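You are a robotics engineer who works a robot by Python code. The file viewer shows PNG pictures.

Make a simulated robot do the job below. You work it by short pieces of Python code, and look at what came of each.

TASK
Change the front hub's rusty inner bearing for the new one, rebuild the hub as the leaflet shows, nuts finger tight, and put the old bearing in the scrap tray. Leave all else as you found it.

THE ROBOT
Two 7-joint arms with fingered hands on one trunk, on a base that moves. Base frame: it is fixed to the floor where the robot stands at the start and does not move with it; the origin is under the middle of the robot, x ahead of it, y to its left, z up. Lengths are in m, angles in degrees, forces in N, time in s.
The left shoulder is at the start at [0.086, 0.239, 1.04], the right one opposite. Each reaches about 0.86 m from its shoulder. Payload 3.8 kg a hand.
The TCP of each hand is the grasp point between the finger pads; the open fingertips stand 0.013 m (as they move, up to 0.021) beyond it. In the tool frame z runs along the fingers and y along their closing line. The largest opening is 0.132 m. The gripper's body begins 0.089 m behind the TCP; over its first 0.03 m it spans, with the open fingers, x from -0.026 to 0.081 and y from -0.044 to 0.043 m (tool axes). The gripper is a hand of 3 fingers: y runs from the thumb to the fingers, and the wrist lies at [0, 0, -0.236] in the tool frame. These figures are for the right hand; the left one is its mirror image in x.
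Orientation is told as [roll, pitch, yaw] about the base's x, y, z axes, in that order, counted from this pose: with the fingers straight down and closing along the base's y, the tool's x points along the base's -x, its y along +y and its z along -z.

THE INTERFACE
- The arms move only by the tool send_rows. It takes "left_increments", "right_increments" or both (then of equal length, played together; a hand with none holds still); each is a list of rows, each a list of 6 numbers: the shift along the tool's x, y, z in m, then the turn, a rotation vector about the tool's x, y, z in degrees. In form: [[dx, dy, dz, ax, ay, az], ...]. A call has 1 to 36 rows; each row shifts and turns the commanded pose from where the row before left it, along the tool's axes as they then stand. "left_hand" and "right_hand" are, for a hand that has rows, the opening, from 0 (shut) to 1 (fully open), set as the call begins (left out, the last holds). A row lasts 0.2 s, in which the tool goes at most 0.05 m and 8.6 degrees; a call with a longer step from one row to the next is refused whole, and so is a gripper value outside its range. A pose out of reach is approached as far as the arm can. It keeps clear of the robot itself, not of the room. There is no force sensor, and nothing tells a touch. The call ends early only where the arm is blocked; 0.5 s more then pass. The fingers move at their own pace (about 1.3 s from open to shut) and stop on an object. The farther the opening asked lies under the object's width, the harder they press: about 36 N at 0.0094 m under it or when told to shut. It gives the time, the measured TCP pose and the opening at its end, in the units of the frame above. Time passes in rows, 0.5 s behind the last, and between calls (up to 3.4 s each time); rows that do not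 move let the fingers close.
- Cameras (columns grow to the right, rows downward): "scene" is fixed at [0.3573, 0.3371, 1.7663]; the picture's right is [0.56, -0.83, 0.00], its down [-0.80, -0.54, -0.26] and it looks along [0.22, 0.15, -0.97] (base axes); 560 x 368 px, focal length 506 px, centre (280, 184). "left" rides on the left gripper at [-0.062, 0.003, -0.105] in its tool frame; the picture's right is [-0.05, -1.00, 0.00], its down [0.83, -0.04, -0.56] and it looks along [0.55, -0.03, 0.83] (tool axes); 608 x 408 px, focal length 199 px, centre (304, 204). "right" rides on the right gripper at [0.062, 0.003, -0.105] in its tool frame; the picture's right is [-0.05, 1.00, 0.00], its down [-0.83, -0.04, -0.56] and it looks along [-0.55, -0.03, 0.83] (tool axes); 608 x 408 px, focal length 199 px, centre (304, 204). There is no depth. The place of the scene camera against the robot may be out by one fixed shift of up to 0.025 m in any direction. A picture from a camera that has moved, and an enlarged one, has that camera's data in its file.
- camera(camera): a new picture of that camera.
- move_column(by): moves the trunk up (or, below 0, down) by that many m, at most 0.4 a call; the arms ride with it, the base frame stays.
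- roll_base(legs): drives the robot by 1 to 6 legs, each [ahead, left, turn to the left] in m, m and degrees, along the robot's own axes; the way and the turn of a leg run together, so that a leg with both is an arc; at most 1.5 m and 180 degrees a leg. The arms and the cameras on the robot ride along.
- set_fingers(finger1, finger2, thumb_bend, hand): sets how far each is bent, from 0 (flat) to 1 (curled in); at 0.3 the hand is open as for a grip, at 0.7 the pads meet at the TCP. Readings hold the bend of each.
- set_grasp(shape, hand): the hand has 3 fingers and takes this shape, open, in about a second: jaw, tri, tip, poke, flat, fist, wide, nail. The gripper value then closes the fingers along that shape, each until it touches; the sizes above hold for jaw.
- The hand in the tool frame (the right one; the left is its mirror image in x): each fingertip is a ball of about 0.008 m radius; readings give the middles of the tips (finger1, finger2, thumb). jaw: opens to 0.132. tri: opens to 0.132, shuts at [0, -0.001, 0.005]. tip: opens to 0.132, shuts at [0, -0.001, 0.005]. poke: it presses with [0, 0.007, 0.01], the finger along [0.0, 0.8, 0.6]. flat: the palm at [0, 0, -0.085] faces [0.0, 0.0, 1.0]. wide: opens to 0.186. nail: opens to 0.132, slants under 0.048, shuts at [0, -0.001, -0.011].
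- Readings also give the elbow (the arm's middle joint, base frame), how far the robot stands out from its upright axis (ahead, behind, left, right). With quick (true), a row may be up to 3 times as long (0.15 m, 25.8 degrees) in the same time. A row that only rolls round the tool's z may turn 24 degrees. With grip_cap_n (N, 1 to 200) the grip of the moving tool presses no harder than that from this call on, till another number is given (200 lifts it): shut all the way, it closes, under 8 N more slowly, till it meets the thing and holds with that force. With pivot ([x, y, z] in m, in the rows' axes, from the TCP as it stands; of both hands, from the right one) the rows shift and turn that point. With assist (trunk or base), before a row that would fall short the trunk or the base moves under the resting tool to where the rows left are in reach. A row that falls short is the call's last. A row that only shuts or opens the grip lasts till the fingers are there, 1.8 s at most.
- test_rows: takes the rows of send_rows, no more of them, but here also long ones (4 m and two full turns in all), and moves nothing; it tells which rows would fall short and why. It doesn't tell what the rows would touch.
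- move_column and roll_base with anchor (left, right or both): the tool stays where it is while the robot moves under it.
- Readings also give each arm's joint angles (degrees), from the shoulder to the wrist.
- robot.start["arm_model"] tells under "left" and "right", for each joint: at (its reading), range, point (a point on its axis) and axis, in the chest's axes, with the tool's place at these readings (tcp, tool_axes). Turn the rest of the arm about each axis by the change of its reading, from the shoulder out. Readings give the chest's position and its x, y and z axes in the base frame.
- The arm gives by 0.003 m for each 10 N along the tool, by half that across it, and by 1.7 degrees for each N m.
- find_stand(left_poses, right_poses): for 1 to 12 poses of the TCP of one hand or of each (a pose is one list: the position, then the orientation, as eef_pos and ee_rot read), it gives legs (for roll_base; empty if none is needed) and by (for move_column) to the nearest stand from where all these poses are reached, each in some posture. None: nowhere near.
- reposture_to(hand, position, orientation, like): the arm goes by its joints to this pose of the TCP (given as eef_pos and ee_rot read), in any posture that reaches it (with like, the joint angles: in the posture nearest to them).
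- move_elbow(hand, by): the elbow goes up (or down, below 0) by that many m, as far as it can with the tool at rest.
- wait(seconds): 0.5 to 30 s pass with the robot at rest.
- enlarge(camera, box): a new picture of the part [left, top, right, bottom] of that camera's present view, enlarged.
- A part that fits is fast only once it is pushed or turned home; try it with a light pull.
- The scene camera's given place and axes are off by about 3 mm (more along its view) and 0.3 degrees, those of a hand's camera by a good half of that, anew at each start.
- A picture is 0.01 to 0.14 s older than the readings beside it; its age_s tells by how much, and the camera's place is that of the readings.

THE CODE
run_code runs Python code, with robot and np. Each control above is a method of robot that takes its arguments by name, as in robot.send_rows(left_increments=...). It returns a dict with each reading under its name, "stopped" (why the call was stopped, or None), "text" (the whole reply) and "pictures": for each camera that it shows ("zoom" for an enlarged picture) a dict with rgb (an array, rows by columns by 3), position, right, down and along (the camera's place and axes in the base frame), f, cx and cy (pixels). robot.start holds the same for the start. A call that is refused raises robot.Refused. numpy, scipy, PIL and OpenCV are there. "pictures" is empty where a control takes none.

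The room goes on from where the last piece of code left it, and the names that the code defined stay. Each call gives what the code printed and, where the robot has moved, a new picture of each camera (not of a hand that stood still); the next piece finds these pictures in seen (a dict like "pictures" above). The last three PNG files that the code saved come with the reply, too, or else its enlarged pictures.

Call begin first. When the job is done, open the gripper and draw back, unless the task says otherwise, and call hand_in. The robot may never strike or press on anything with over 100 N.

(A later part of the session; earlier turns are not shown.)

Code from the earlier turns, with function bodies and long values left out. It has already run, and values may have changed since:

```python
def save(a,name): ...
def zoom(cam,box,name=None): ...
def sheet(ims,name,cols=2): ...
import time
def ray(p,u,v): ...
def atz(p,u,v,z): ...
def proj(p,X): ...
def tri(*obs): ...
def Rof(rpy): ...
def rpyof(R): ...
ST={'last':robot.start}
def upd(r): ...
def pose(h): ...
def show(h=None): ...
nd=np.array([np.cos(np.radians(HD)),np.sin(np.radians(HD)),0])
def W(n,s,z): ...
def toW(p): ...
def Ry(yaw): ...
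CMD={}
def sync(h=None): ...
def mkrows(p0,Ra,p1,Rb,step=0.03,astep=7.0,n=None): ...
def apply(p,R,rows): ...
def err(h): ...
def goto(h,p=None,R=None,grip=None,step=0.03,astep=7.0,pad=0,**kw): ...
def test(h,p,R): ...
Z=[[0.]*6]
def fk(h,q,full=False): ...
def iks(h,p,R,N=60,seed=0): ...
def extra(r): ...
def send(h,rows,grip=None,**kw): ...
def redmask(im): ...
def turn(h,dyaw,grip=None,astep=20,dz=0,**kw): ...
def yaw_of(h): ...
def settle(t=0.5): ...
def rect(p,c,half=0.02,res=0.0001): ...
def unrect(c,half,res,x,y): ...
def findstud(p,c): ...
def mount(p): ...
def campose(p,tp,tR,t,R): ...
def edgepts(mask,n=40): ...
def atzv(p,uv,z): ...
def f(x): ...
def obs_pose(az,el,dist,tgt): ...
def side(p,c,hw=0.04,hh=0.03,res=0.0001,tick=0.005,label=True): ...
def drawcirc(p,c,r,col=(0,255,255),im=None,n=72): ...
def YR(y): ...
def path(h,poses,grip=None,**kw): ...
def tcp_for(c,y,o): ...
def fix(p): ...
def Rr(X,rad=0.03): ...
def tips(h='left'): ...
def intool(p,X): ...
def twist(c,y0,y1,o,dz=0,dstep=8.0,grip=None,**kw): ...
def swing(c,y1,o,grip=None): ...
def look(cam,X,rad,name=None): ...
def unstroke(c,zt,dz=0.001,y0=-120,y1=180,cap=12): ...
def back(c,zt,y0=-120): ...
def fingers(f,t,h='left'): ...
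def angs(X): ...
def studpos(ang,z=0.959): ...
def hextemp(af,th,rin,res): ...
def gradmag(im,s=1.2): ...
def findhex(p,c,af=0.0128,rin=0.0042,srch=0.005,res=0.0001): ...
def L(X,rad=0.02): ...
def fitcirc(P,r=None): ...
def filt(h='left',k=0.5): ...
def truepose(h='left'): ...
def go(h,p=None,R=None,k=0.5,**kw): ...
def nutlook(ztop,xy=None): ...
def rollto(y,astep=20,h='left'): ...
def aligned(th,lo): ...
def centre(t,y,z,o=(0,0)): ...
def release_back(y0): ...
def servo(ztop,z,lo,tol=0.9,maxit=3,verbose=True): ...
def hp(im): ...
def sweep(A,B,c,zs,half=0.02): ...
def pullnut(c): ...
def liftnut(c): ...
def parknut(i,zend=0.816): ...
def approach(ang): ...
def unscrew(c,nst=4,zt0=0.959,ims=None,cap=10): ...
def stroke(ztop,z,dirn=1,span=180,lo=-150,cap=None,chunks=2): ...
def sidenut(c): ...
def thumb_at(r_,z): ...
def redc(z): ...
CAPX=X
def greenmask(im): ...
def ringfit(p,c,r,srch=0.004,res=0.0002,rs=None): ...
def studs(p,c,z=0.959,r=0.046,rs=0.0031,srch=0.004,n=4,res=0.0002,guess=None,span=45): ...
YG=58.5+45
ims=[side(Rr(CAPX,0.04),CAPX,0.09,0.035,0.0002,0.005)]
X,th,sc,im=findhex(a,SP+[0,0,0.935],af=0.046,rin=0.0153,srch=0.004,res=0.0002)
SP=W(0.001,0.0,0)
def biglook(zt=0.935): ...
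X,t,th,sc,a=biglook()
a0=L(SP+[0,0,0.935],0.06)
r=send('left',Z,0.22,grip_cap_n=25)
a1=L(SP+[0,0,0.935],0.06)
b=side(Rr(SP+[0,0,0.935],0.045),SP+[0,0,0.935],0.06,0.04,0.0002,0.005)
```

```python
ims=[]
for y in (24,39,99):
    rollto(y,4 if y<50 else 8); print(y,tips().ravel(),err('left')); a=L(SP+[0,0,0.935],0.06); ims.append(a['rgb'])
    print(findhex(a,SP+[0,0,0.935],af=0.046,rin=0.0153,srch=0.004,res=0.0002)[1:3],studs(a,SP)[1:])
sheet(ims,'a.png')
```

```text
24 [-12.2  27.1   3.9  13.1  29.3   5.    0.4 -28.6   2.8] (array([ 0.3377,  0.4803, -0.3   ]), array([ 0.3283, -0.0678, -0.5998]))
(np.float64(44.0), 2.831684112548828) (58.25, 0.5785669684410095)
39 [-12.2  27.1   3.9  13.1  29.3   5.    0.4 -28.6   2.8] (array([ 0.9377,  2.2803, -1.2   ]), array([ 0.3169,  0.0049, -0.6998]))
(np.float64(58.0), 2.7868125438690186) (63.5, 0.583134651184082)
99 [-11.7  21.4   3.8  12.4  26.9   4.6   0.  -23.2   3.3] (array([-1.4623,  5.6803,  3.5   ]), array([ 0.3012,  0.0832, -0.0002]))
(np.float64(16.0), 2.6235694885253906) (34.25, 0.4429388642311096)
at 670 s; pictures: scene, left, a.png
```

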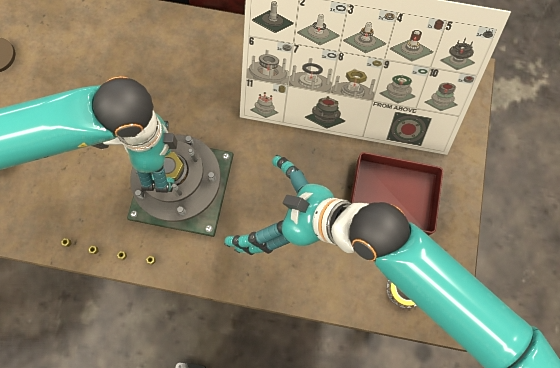

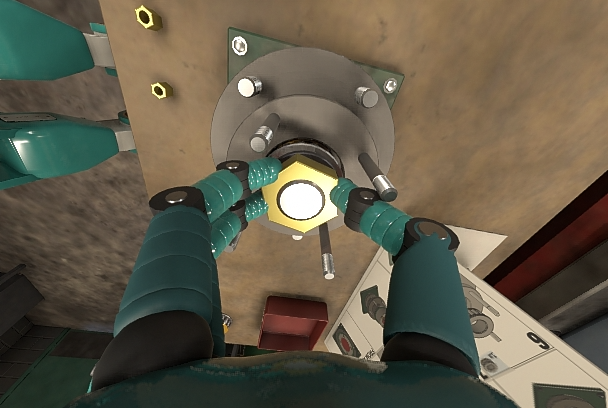

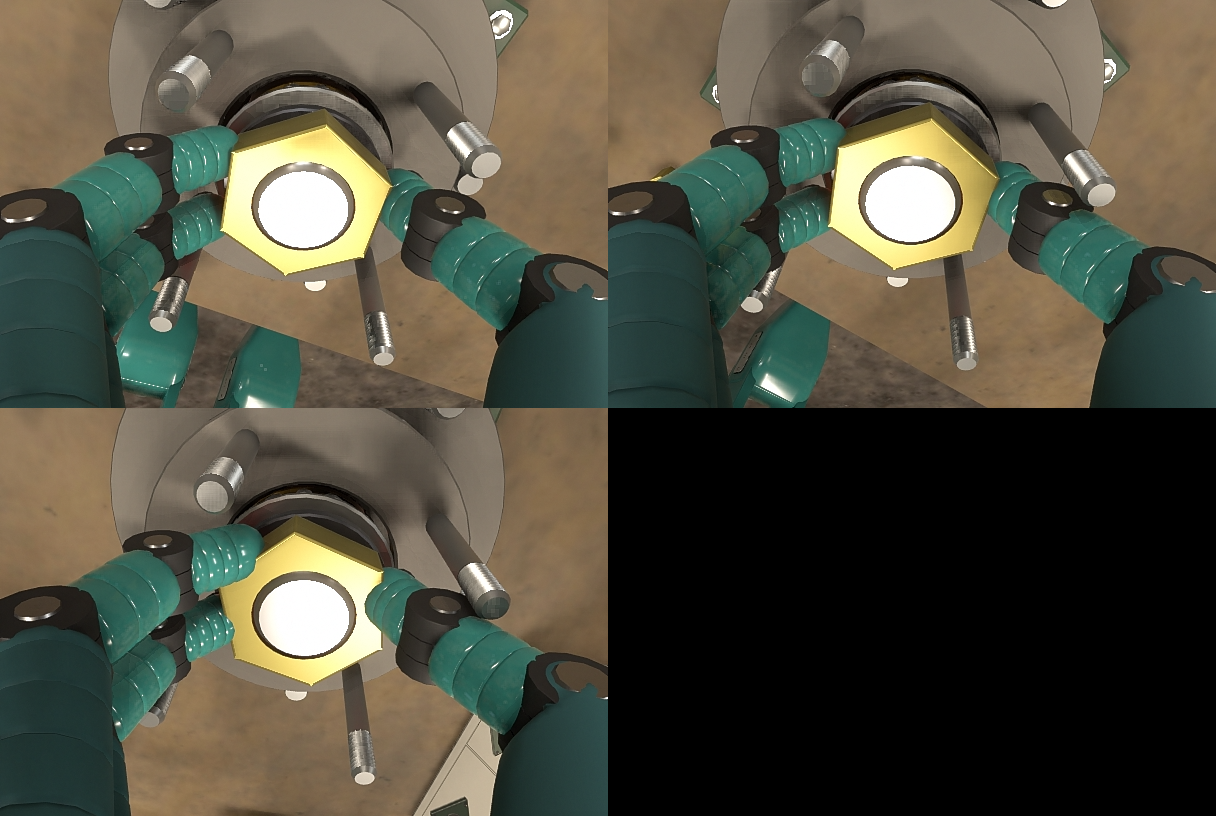

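```python
send('left',Z,0.46); rollto(82,6); print(err('left')); filt('left',0.8)
go('left',SP+[0,0,0.945],YR(79),step=0.006); a=L(SP+[0,0,0.935],0.06)
X,th,sc,im=findhex(a,SP+[0,0,0.935],af=0.046,rin=0.0153,srch=0.004,res=0.0002); print(intool(a,X),th,sc,studs(a,SP),err('left'))
b=side(Rr(SP+[0,0,0.935],0.045),SP+[0,0,0.935],0.06,0.04,0.0002,0.005); sheet([a['rgb'],b],'a.png')
```

```text
(array([-0.5623,  0.9803, -0.1   ]), array([ 0.1425, -0.0496, -0.4001]))
[ 1.9065  1.0772 10.5897] 22.0 2.8757448196411133 (array([0.48  , 0.6443, 0.959 ]), 34.5, 0.7080802917480469) (array([0.6877, 0.0303, 0.4   ]), array([ 0.1184, -0.0773,  0.1498]))
at 674 s; pictures: scene, left, a.png
```

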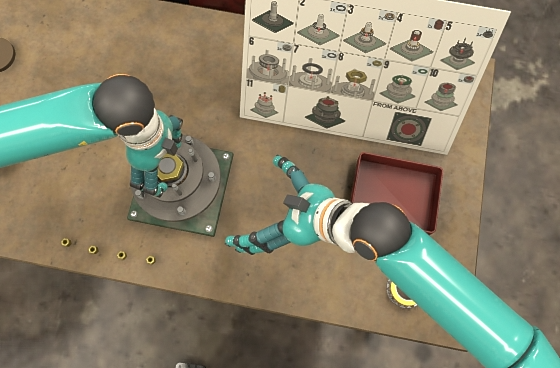

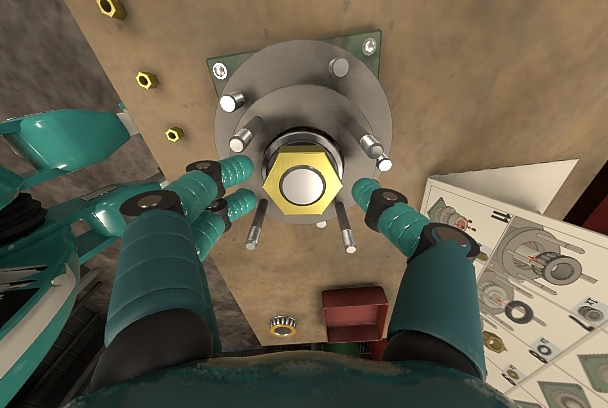

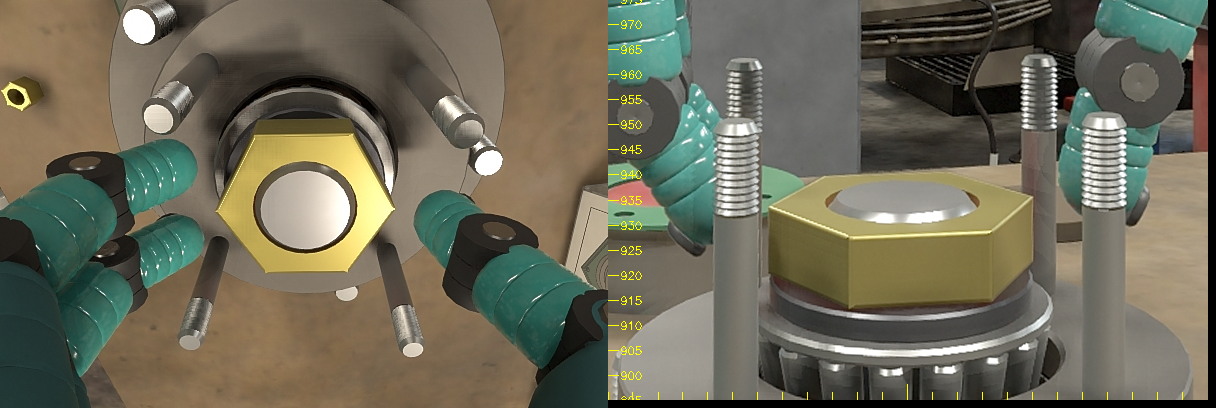

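```python
def hexth(zt=0.935):
    a=L(SP+[0,0,zt],0.06); X,th,sc,im=findhex(a,SP+[0,0,zt],af=0.046,rin=0.0153,srch=0.003,res=0.0003); return X,intool(a,X),th,sc,a
def bigstroke(yc,dirn=1,half=15,g=0.25,cap=18):
    # hand open at yc-dirn*half
    d=-dirn*half*2/3
    send('left',Z+[[0,0,0,0,0,d]]*3,g,grip_cap_n=cap); t=tips()[:,1]; e=err('left')[0]
    send('left',Z+[[0,0,0,0,0,-d*1.5]]*2,0.45); filt('left',0.15); return t,e
t0=time.time(); YC=79.5
go('left',SP+[0,0,0.9335],YR(YC),step=0.006); X,t,th,sc,a=hexth(); print(t,th); centre(t*0.7,YC-15,0.9335); 
for k in range(6):
    tt,e=bigstroke(YC); X,t,th,sc,a=hexth(); print(k,tt,e.round(1),'t',t.round(1),'th',th,round(sc,1),ST['last']['time_s'])
print(studs(a,SP),time.time()-t0)
b=side(Rr(SP+[0,0,0.935],0.03),SP+[0,0,0.93],0.04,0.025,0.000125,0.005); sheet([a['rgb'],b],'a.png')
```

```text
[ 1.9581  0.7547 -1.3534] 24.0
0 [ 27.6  28.5 -28.9] [ 1.2 -0.2 -1. ] t [ 0.4 -1.3 -2.3] th 52.0 2.4 679.0
1 [ 28.4  25.9 -29.6] [-0.9  1.3 -0.5] t [ 0.1 -1.2 -1.4] th 20.0 2.3 682.9
2 [ 25.6  26.5 -29.5] [ 0.6 -0.3  0.6] t [ 0.2 -1.  -2.4] th 50.0 2.3 687.2
3 [ 25.8  25.4 -27.5] [-0.5  1.5 -0.6] t [ 0.  -1.4 -1.7] th 18.0 2.2 690.8
4 [ 26.1  27.4 -30.3] [ 0.2 -1.1 -1.2] t [ 0.1 -0.9 -2.7] th 48.0 2.3 694.3
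5 [ 28.8  26.2 -30.1] [-0.4  0.5 -1.6] t [-0.4 -0.7 -3. ] th 16.0 2.2 697.8
(array([0.4791, 0.6455, 0.959 ]), 34.75, 0.7006571888923645) 83.48723149299622
at 698 s; pictures: scene, left, a.png
```

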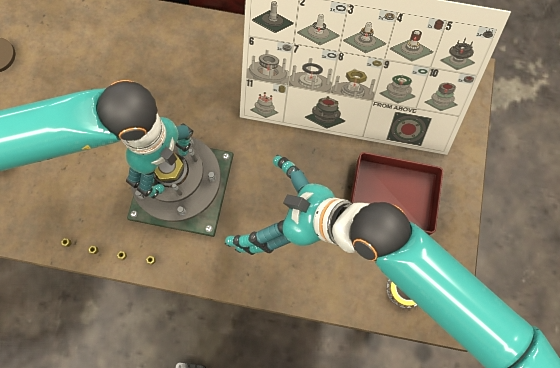

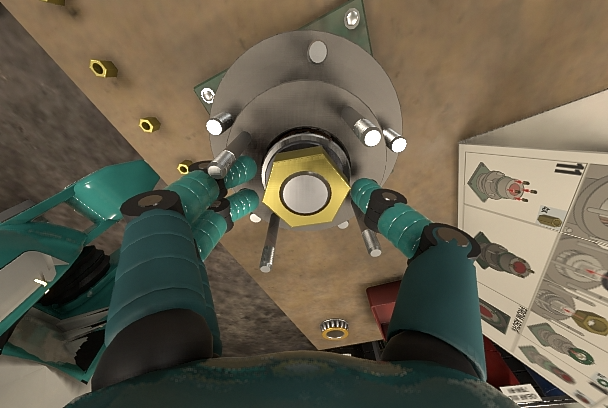

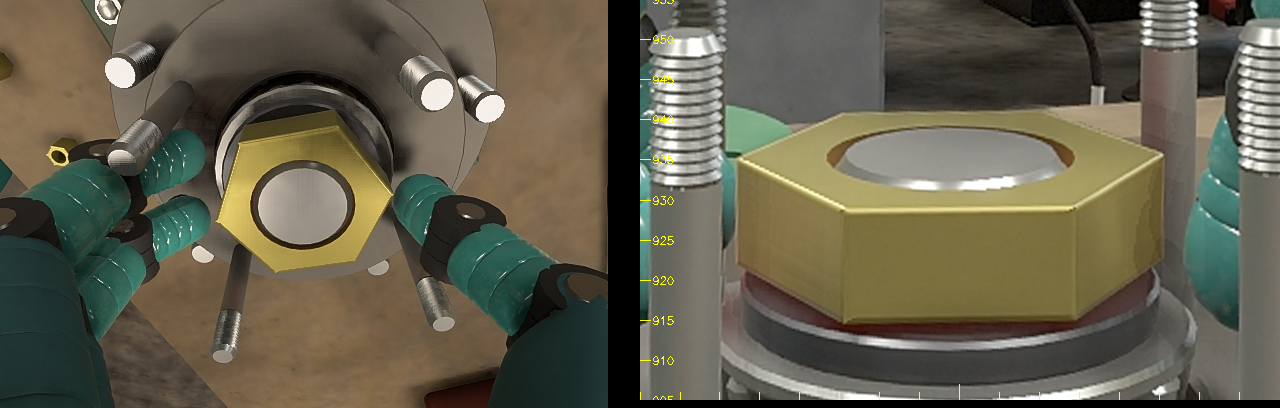

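```python
def bigside(): return side(Rr(SP+[0,0,0.935],0.03),SP+[0,0,0.93],0.035,0.02,0.000125,0.002)
t0=time.time(); tot=226; ims=[bigside()]; thp=th
for blk in range(3):
    for k in range(10):
        tt,e=bigstroke(YC); zt=0.935+tot/360*0.0015
        if k%2==1:
            X,t,th,sc,a=hexth(zt); d=(th-thp+30)%60-30+60; tot+=d; thp=th; print(k,tt,e.round(1),'t',t.round(1),'th',th,round(sc,1),tot)
            if abs(d-58)>14: raise RuntimeError('slip')
            if np.hypot(*t[:2])>1.3 or t[2]<-2.5: centre(t*0.7,YC-15,zt-0.001)
    ims.append(bigside()); print(studs(a,SP)[1:])
print(time.time()-t0); sheet(ims,'a.png')
```

```text
1 [ 28.2  27.2 -29.5] [ 1.1  1.8 -0.9] t [ 0.4 -0.2 -4. ] th 16.0 2.3 286.0
3 [ 29.7  27.2 -29.9] [ 0.6  0.5 -0. ] t [-0.6 -0.5 -0.9] th 16.0 2.4 346.0
5 [ 29.6  27.1 -30.2] [1.7 0.3 1.1] t [-0.8 -0.7 -1.4] th 14.0 2.4 404.0
7 [ 29.8  27.1 -29.9] [ 0.6  0.5 -0.2] t [-1.1 -1.2 -0.8] th 14.0 2.4 464.0
9 [ 30.3  27.6 -29.5] [-0.7  0.7  0.1] t [ 1.2  0.3 -1.1] th 12.0 2.3 522.0
(34.75, 0.5047536492347717)
1 [ 30.1  27.6 -28.8] [-0.2  2.1 -0.8] t [ 0.6  0.5 -1.7] th 14.0 2.3 584.0
3 [ 29.7  27.9 -29.1] [ 0.4 -0.3  0.5] t [ 0.7  0.7 -1.8] th 12.0 2.4 642.0
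5 [ 30.2  26.8 -28.5] [-1.  -0.1 -0.2] t [ 0.6  0.8 -1.9] th 12.0 2.4 702.0
7 [ 30.   27.7 -29.7] [-0.9  1.1 -0.1] t [ 0.7  0.  -2.4] th 12.0 2.4 762.0
9 [ 30.5  28.4 -29.1] [-0.7  0.8 -1.1] t [ 1.3  1.1 -2.5] th 12.0 2.3 822.0
(34.75, 0.5469517111778259)
1 [ 28.9  27.5 -28.6] [ 0.6 -0.5 -0.2] t [-0.6 -1.2 -0.9] th 10.0 2.4 880.0
3 [ 30.2  27.6 -28.4] [ 0.1  0.1 -0.7] t [ 0.8 -0.1 -1.5] th 10.0 2.4 940.0
5 [ 30.3  27.6 -28.7] [ 0.5  0.5 -0.7] t [ 0.7  0.5 -0.9] th 10.0 2.4 1000.0
7 [ 29.1  27.4 -29. ] [-1.1 -0.4 -0. ] t [ 0.6 -0.4 -2.1] th 8.0 2.3 1058.0
9 [ 29.4  27.8 -28.9] [-0.4 -0.8 -1. ] t [ 1.  -0.2 -2.3] th 8.0 2.5 1118.0
(34.75, 0.7177505493164062)
263.1980810165405
at 808 s; pictures: scene, left, a.png
```

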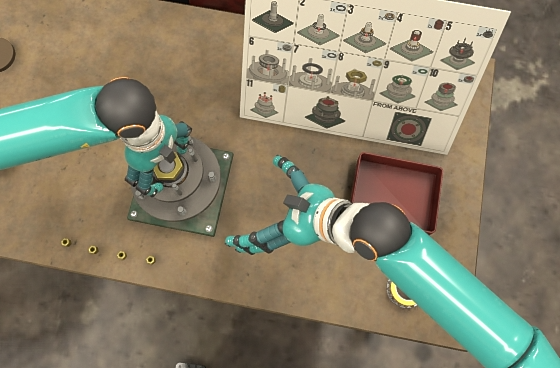

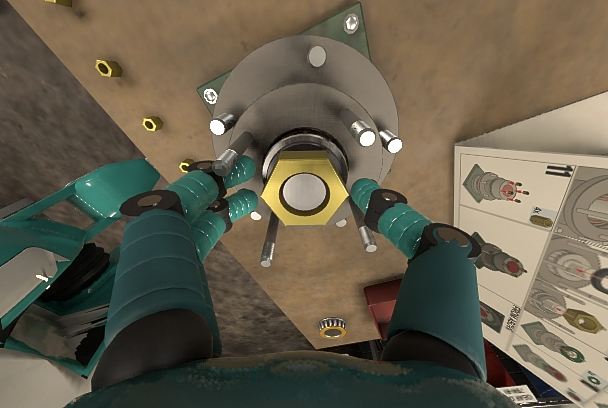

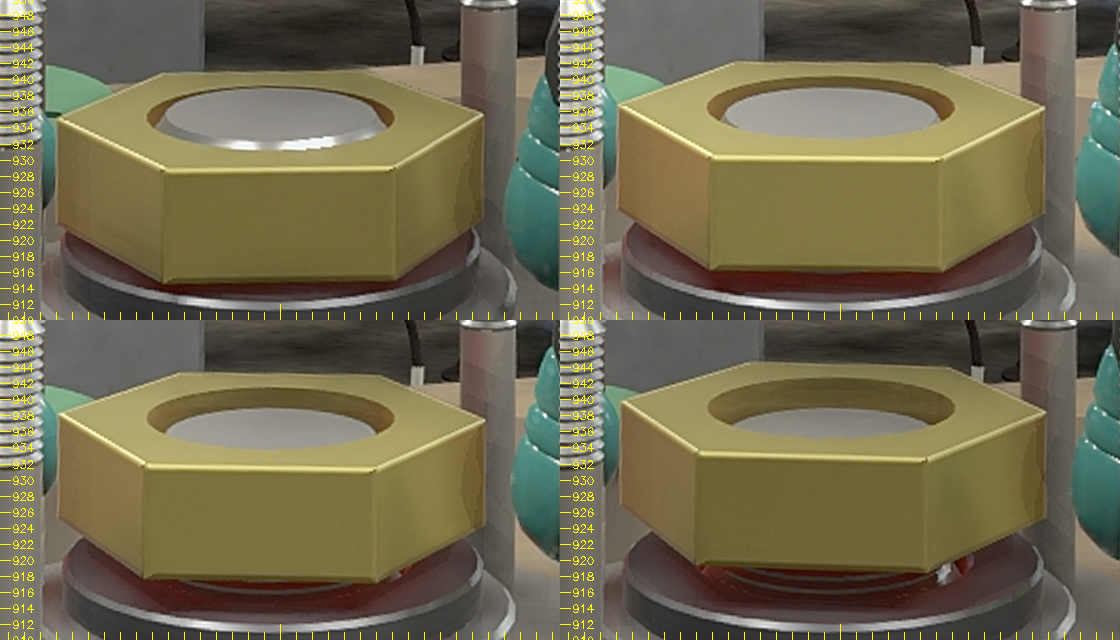

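```python
bigstroke(YC); X,t,th,sc,a=hexth(0.94); print(t,th); y=aligned(th,YC-16); print(y)
if y<YC+10:
    centre(t*0.7,y,0.9385); send('left',Z,0.25,grip_cap_n=18); rollto(YC+5,8); rollto(YC,8); print(tips().ravel()); b0=bigside()
    goto('left',CMD['left'][0]+[0,0,0.004],step=0.002); print(tips().ravel(),err('left')); sheet([b0,bigside()],'a.png')
```

```text
[ 0.3182  1.2575 -2.6517] 40.0
70.0
[-12.1  28.    4.5  11.4  28.7   4.9   0.1 -29.4   4. ]
[-12.1  28.    4.5  11.5  28.3   5.2   0.1 -29.4   4. ] (array([-0.5148, -0.4569, -3.68  ]), array([0.1119, 0.2796, 0.3001]))
at 816 s; pictures: scene, left, a.png
```

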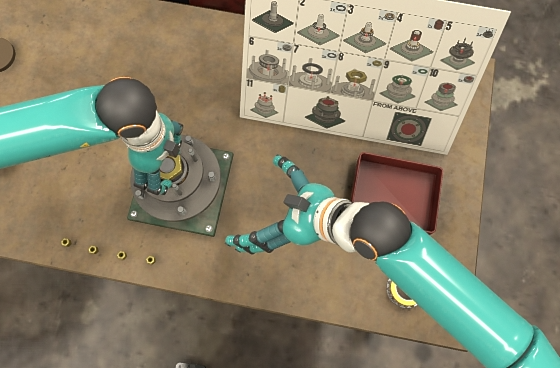

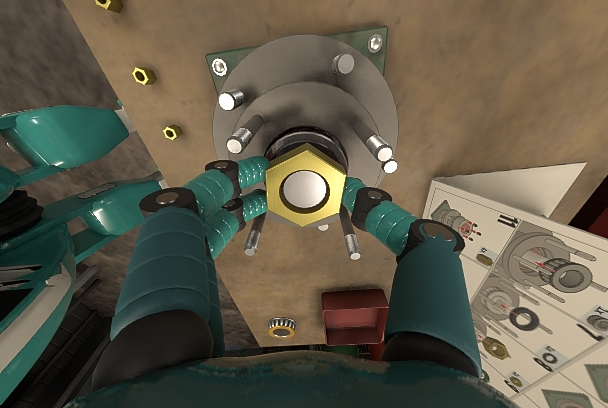

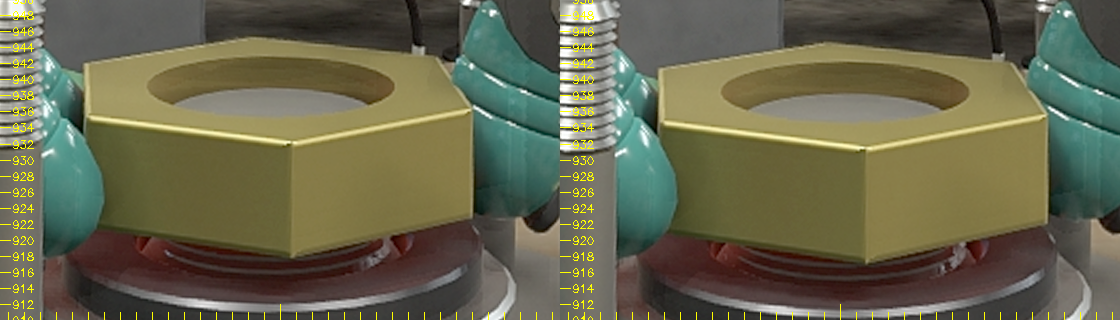

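```python
goto('left',CMD['left'][0]-[0,0,0.004],step=0.002); send('left',Z,0.45); rollto(YC-15,15); filt(); tot=1160
X,t,th,sc,a=hexth(0.94); thp=th; ims=[bigside()]
def bigblock(n,dirn=1,zfun=None,check=True):
    global tot,thp,t,th,a
    for k in range(n):
        tt,e=bigstroke(YC,dirn); zt=0.935+tot/360*0.0015 if zfun is None else zfun()
        if k%2==1:
            X,t,th,sc,a=hexth(zt); d=(th-thp+30)%60-30+60*dirn; tot+=d; thp=th; print(k,tt,e.round(1),'t',t.round(1),'th',th,round(sc,1),tot)
            if check and abs(abs(d)-58)>14: print('slip'); return False
            if np.hypot(*t[:2])>1.3 or abs(t[2]+1.3)>1.4: centre(t*0.7,YC-15*dirn,zt-0.001)
    return True
for blk in range(3):
    bigblock(4); ims.append(bigside())
sheet(ims,'a.png')
```

```text
1 [ 26.7  25.5 -29.5] [ 0.5 -0.6 -1.7] t [ 0.1 -0.2 -1.1] th 48.0 2.4 1218.0
3 [ 26.8  28.7 -29.2] [ 2.8 -0.  -0.8] t [-0.4  1.3 -1.9] th 48.0 2.4 1278.0
1 [ 26.   28.3 -29.5] [ 0.9  0.3 -0.5] t [ 0.4 -1.9 -1.2] th 48.0 2.4 1338.0
3 [ 27.   27.9 -28.3] [0.8 0.1 0.5] t [-0.7  0.2 -0.9] th 46.0 2.4 1396.0
1 [ 27.5  25.6 -28.8] [ 1.3 -0.4  0.3] t [-0.9  0.5 -1.4] th 44.0 2.3 1454.0
3 [ 27.9  27.3 -30.7] [ 0.9  0.9 -0.8] t [-1.   0.4 -1.6] th 46.0 2.4 1516.0
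at 862 s; pictures: scene, left, a.png
```

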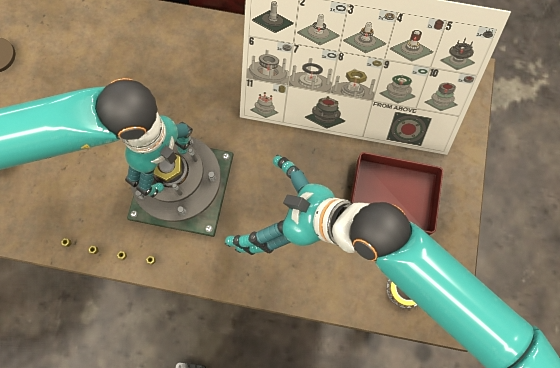

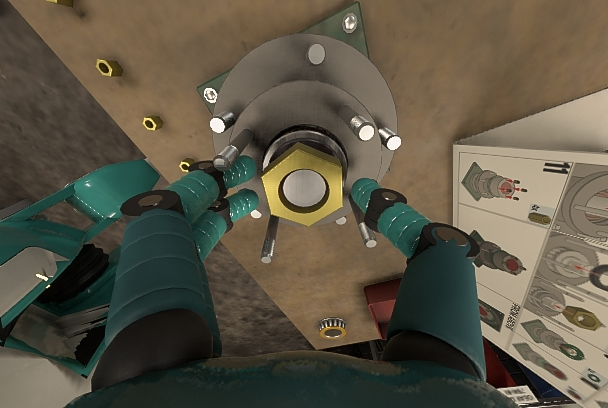

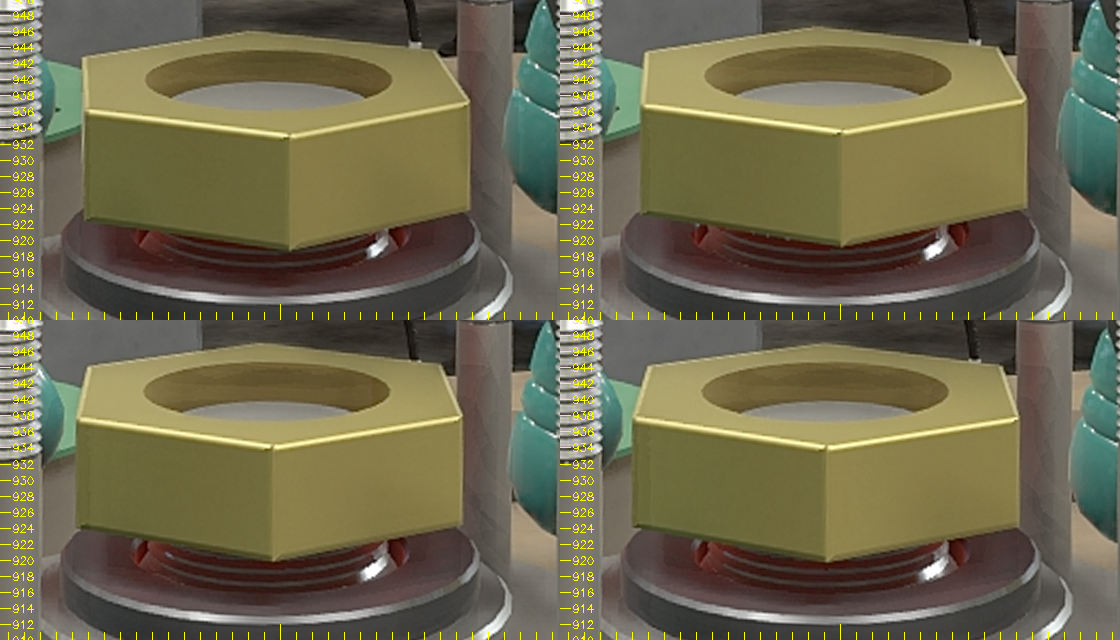

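```python
y=aligned(th,YC-16); centre(t*0.7,y,0.9405); X,t,th,sc,a=hexth(0.941); print(t,th,y)
send('left',Z,0.25,grip_cap_n=18); settle(); print(tips().ravel()); b0=bigside(); NUT_GRIP=truepose()[0].copy()
goto('left',CMD['left'][0]+[0,0,0.004],step=0.002); print(tips().ravel(),err('left')); sheet([b0,bigside()],'a.png')
```

```text
[ 0.7561  0.4624 -1.0197] 46.0 76.0
[-11.5  29.4   4.7  11.3  29.3   5.5  -0.1 -29.1   3.6]
[-11.5  29.4   4.7  11.3  29.3   5.5  -0.1 -29.1   3.6] (array([ 0.1762,  0.2834, -0.56  ]), array([0.0632, 0.0502, 0.04  ]))
at 866 s; pictures: scene, left, a.png
```

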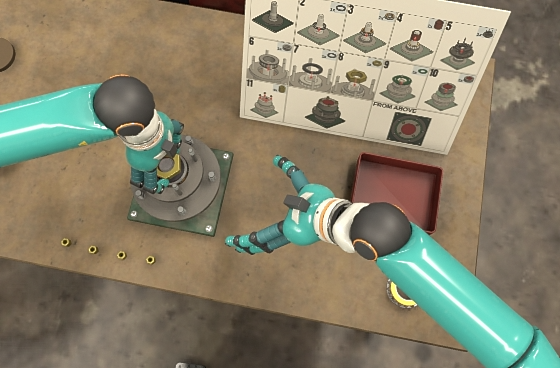

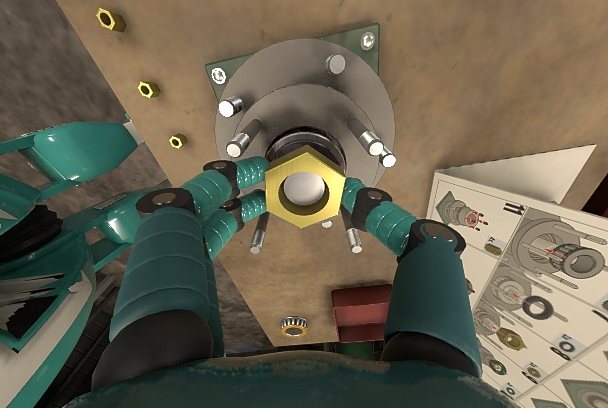

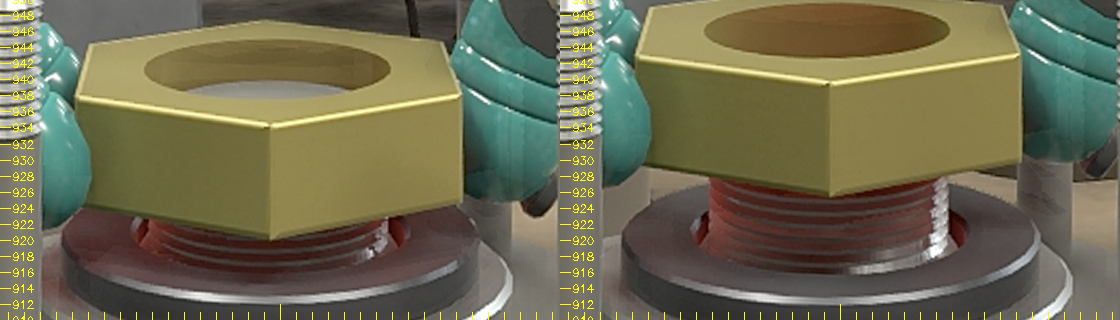

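```python
goto('left',CMD['left'][0]+[0,0,0.014],step=0.003); print(tips().ravel(),err('left')[0]); b0=side(Rr(SP+[0,0,0.935],0.03),SP+[0,0,0.935],0.04,0.025,0.000125,0.005)
go('left',CMD['left'][0]+[0,0,0.04],step=0.01); BN=W(-0.135,0.29,0)
go('left',BN+[0,0,1.0],YR(90),step=0.03); go('left',BN+[0,0,0.84],step=0.03); go('left',BN+[0,0,0.822],step=0.008); goto('left',BN+[0,0,0.816],step=0.003); print(err('left'),tips().ravel())
b1=side(Rr(BN+[0,0,0.81],0.03),BN+[0,0,0.812],0.04,0.025,0.000125,0.005)
goto('left',BN+[0,0,0.814],step=0.003); print(err('left'),tips().ravel())
b2=side(Rr(BN+[0,0,0.81],0.03),BN+[0,0,0.812],0.04,0.025,0.000125,0.005)
sheet([b0,b1,b2],'a.png')
```

```text
[-11.5  29.4   4.7  11.3  29.3   5.5  -0.1 -29.1   3.6] [-0.6238  0.1834  0.24  ]
(array([-1.0467,  0.1078,  0.2   ]), array([ 0.1607, -0.0274,  0.012 ])) [-11.5  29.4   4.7  11.3  29.3   5.5  -0.1 -29.1   3.6]
(array([-0.5467, -0.4922,  1.5   ]), array([ 0.1607, -0.0274,  0.012 ])) [-11.5  29.4   4.7  11.3  29.3   5.5  -0.1 -29.1   3.6]
at 875 s; pictures: scene, left, a.png
```

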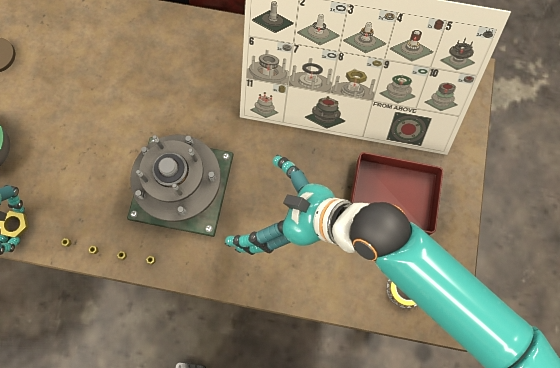

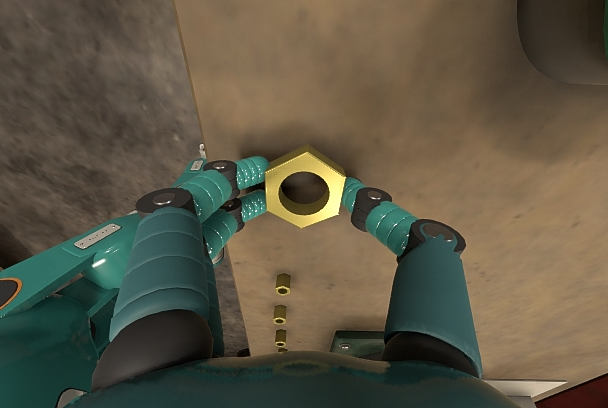

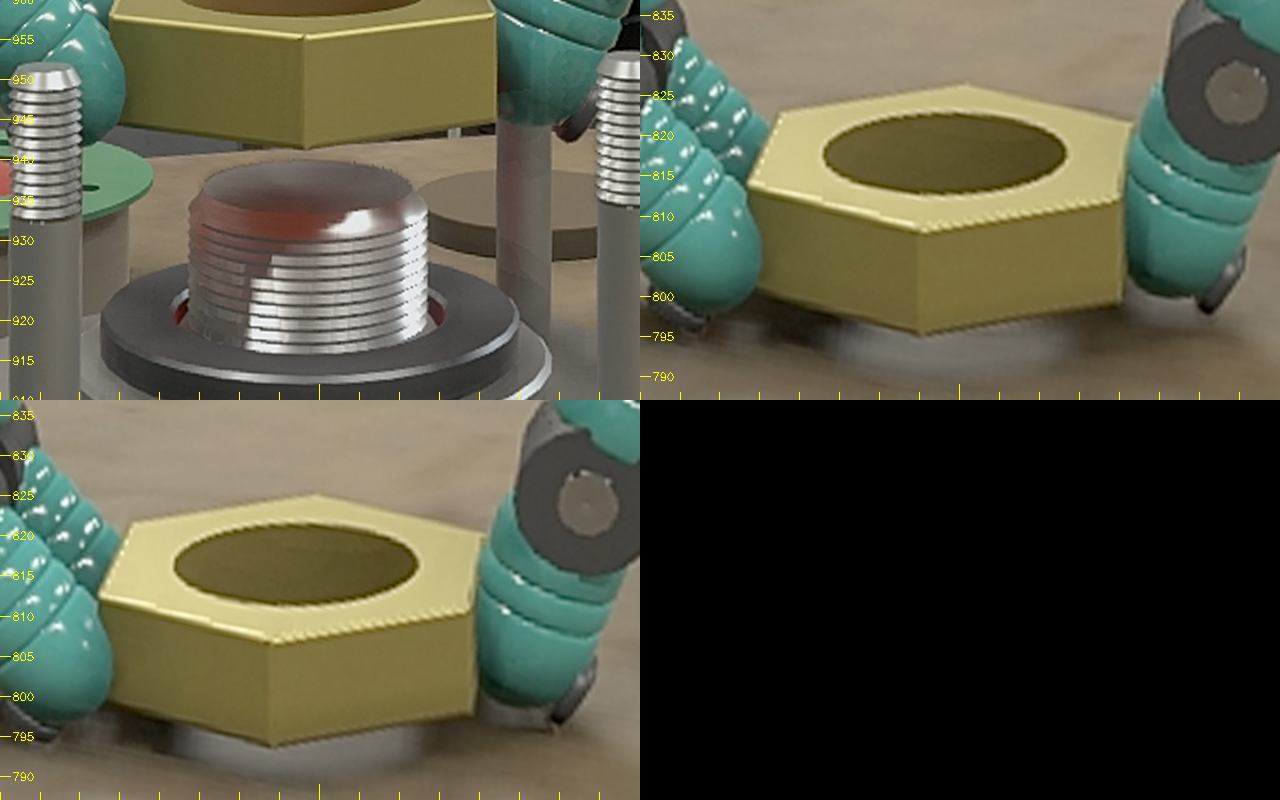

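```python
send('left',Z,0.45); filt(); go('left',BN+[0,0,0.86],step=0.012)
a=L(BN+[0,0,0.814],0.04); X,th,sc,im=findhex(a,BN+[0,0,0.813],af=0.046,rin=0.0153,srch=0.004,res=0.0002); BIGNUT=(X,th); print(toW(X),th,sc)
go('left',BN+[0,0,1.0],step=0.04); go('left',SP+[0,0,0.985],YR(YC),step=0.035); go('left',SP+[0,0,0.96],grip=0.58,step=0.012)
a=L(SP+[0,0,0.92],0.045); b=side(Rr(SP+[0,0,0.92],0.035),SP+[0,0,0.918],0.05,0.028,0.000125,0.002)
print(studs(L(SP+[0,0,0.94],0.07),SP)[1:]); save(rect(a,SP+[0,0,0.921],0.04,0.000125),'a.png'); save(b,'b.png')
```

```text
[-0.136   0.2894  0.813 ] 0.0 3.351625442504883
(34.75, 0.5211416482925415)
at 881 s; pictures: scene, left, a.png, b.png
```

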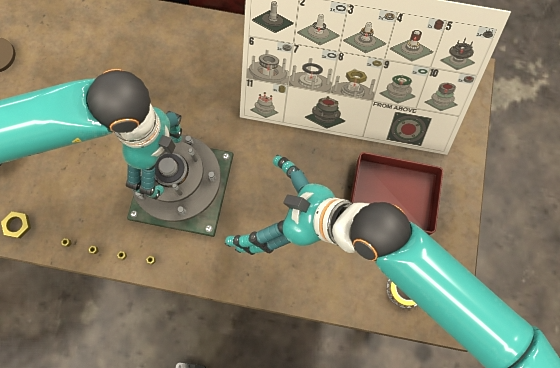

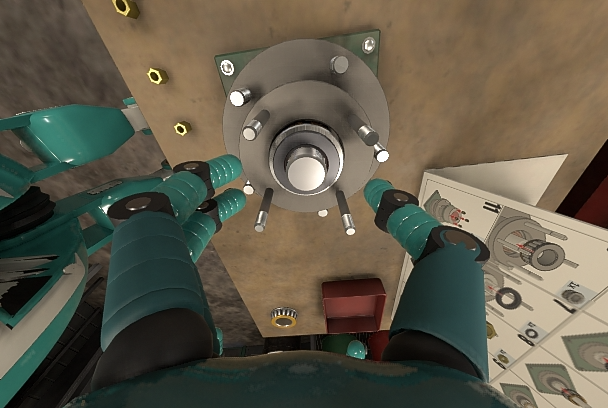

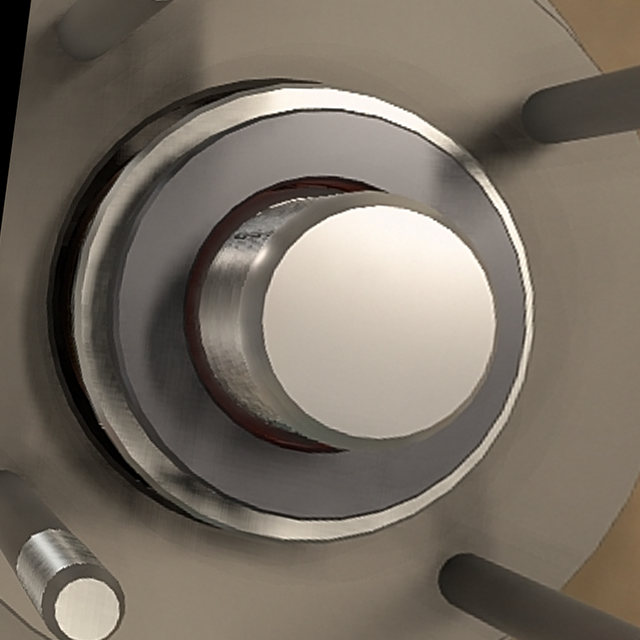

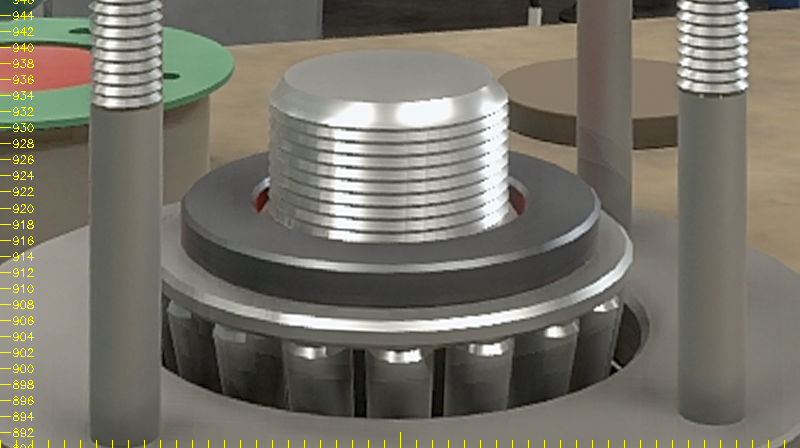

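```python
X,sc,im=ringfit(a,SP+[0,0,0.920],0.026,rs=[0.0255,0.0172]); print(toW(X),sc,intool(a,X)); WC=X*[1,1,0]
go('left',WC+[0,0,0.935],grip=0.46,step=0.01); go('left',WC+[0,0,0.926],step=0.005); print(err('left'),tips().ravel())
def sp_side(z=0.92,hw=0.055): return side(Rr(SP+[0,0,z],0.04),SP+[0,0,z],hw,0.025,0.000125,0.002)
a=L(SP+[0,0,0.92],0.045);X,sc,im=ringfit(a,SP+[0,0,0.920],0.026,rs=[0.0255,0.0172]); print(intool(a,X),sc)
save(sp_side(),'a.png')
```

```text
[ 0.0018 -0.0008  0.92  ] 1.939605951309204 [ 0.2431 -1.9182 40.5302]
(array([-0.5857,  0.095 , -0.1   ]), array([-0.0297,  0.0191,  0.0436])) [-12.8  38.3   5.6  12.4  39.1   4.3   0.2 -39.    4. ]
[0.709  0.3162 5.8538] 1.7927619218826294
at 884 s; pictures: scene, left, a.png
```

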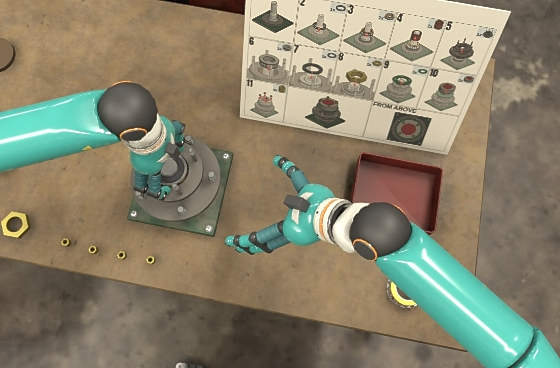

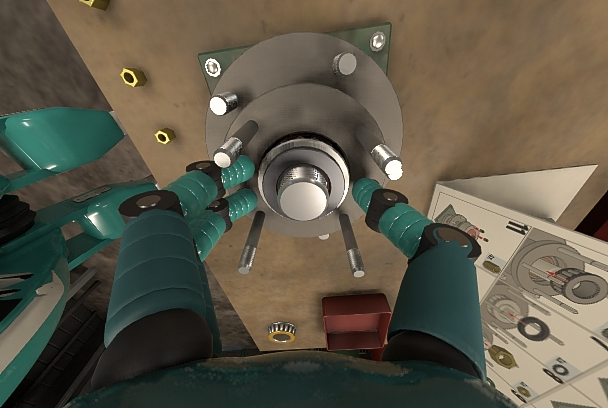

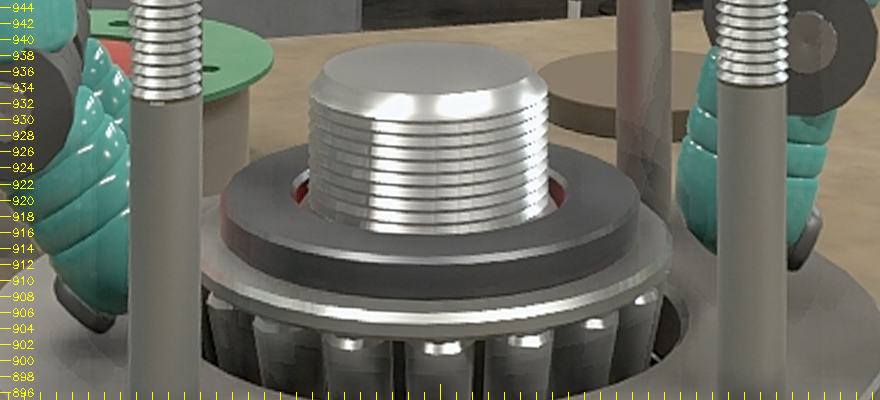

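```python
r=send('left',Z,0.28,grip_cap_n=10); settle(); print(r['left_grip_width'],tips().ravel(),err('left')[0]); b0=sp_side()
goto('left',CMD['left'][0]+[0,0,0.005],step=0.0015); print(tips().ravel(),err('left')[0]); sheet([b0,sp_side()],'a.png',1)
```

```text
0.0509 [-12.4  31.3   5.1  12.5  31.4   4.7   0.1 -32.    3.8] [-0.6857  0.095   2.5   ]
[-12.3  30.5   5.1  11.7  30.2   4.6   0.6 -28.3   3.4] [-0.9857  0.595   0.    ]
at 886 s; pictures: scene, left, a.png
```

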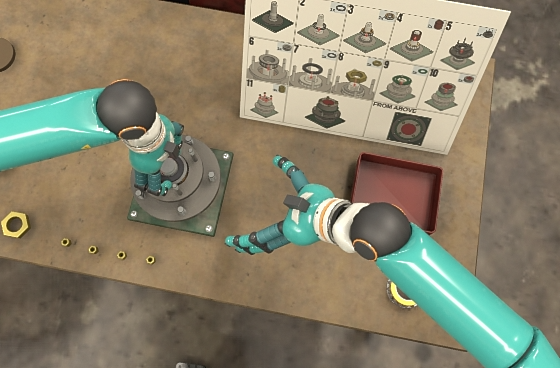

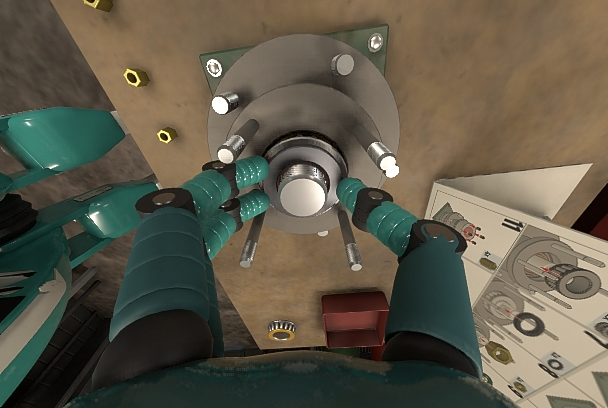

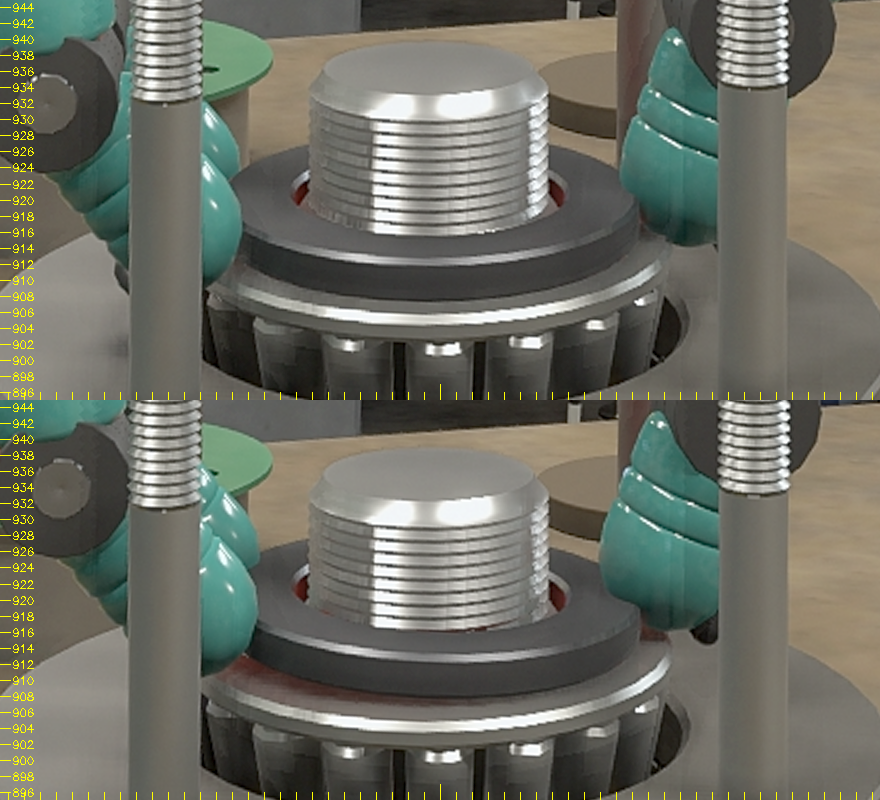

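```python
goto('left',CMD['left'][0]-[0,0,0.004],step=0.002); send('left',Z,0.48); filt('left',0.4); go('left',WC+[0,0,0.923],step=0.003); print(err('left')[0])
r=send('left',Z,0.28,grip_cap_n=8); settle(); print(r['left_grip_width'],tips().ravel(),err('left')[0]); b0=sp_side()
goto('left',CMD['left'][0]+[0,0,0.006],step=0.0015); print(tips().ravel(),err('left')[0]); sheet([b0,sp_side()],'a.png',1)
```

```text
[-0.7857 -0.405   0.2   ]
0.0525 [-11.6  35.1   4.8  11.8  34.    5.2   0.5 -35.    4.1] [-0.5857 -0.605   0.4   ]
[-12.   31.    5.2  12.5  30.4   4.6   0.1 -30.7   3.5] [ 1.5143 -0.105   0.5   ]
at 892 s; pictures: scene, a.png
```

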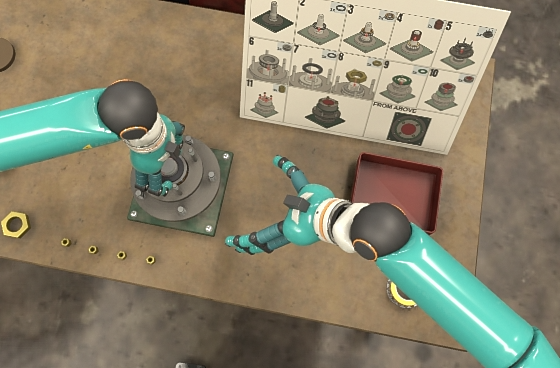

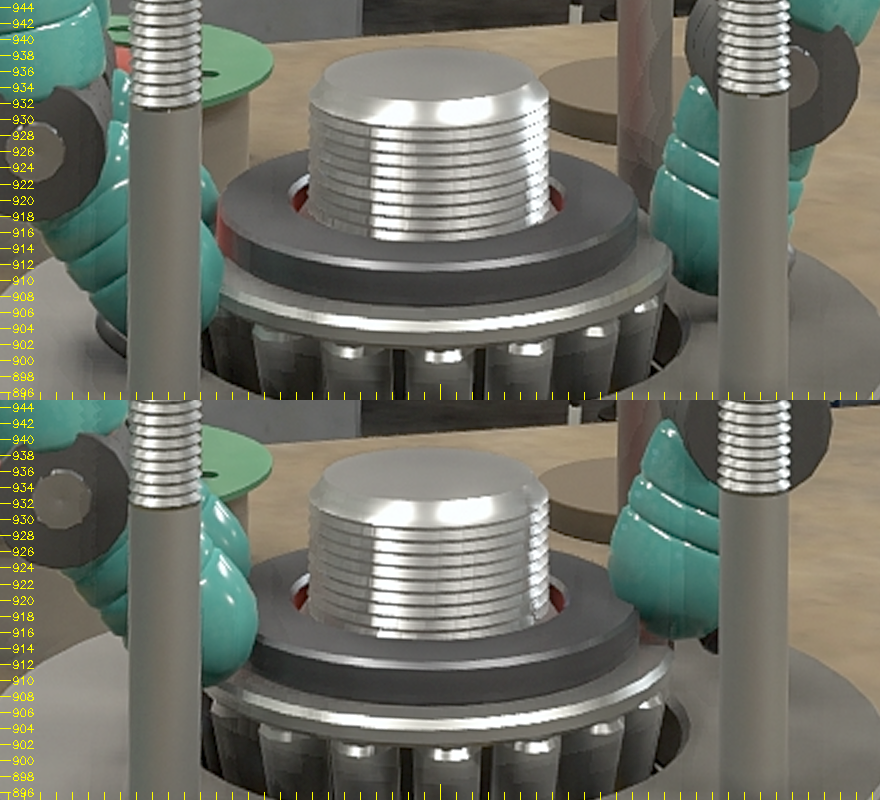

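```python
send('left',Z,0.54); filt('left',0.4); go('left',SP+[0,0,0.922],step=0.004); go('left',SP+[0,0,0.9175],step=0.003); print(err('left')[0],tips().ravel())
r=send('left',Z,0.32,grip_cap_n=15); settle(); print(r['left_grip_width'],tips().ravel(),err('left')[0]); b0=sp_side(); BRG_GRIP=truepose()[0].copy()
goto('left',CMD['left'][0]+[0,0,0.007],step=0.0015); print(tips().ravel(),err('left')[0]); sheet([b0,sp_side()],'a.png',1)
```

```text
[-0.1623 -0.2697  1.85  ] [-11.5  43.4   5.4  12.2  43.    4.9  -0.2 -44.8   3.6]
0.0557 [-12.   35.    4.5  12.9  34.1   5.   -0.1 -34.2   4.3] [-0.4623  0.0303  2.05  ]
[-12.5  33.5   5.3  12.9  34.1   5.   -0.1 -34.2   4.3] [ 0.0377 -0.6697 -4.05  ]
at 897 s; pictures: scene, left, a.png
```

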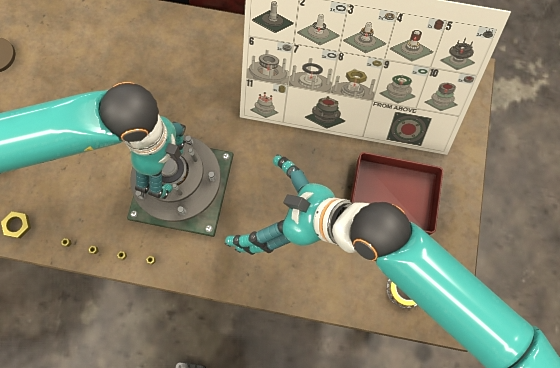

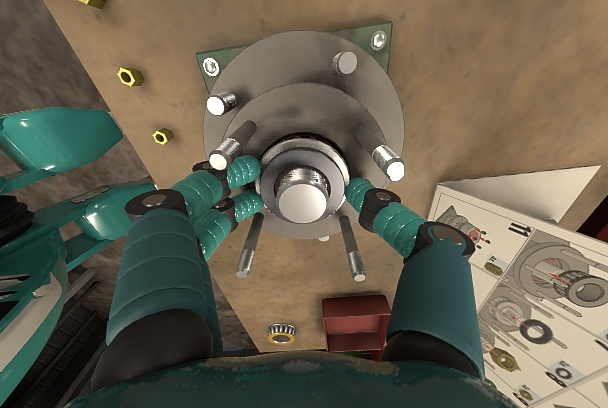

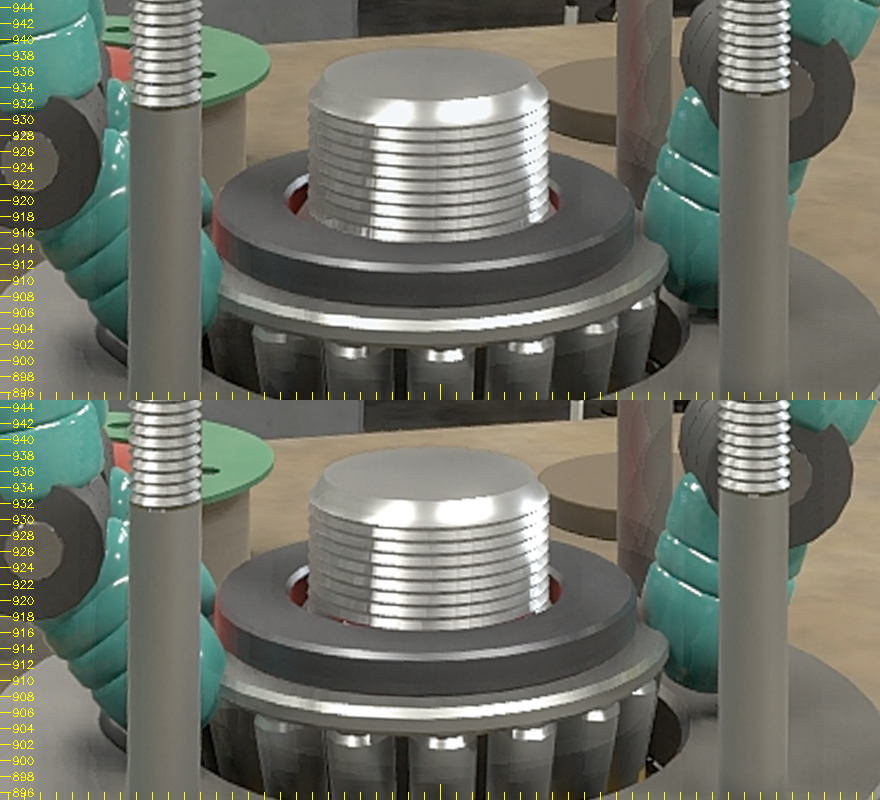

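```python
send('left',Z,0.32,grip_cap_n=25); print(tips().ravel(),err('left'))
send('left',[[0,0,0,0,0,a_] for a_ in (4,4,-4,-4,-4,-4,4,4)]); print(tips().ravel(),err('left')); b0=sp_side()
a=L(SP+[0,0,0.92],0.045); sheet([b0,a['rgb']],'a.png',1)
```

```text
[-12.5  33.5   5.3  12.4  33.    4.6  -0.1 -34.2   4.3] (array([ 0.1377, -0.7697, -3.75  ]), array([ 0.1194, -0.0844,  0.0524]))
[-12.5  33.5   5.3  12.4  33.    4.6  -0.1 -34.2   4.3] (array([ 0.0377, -0.8697, -3.95  ]), array([-0.2928, -0.0712, -0.148 ]))
at 899 s; pictures: scene, a.png
```

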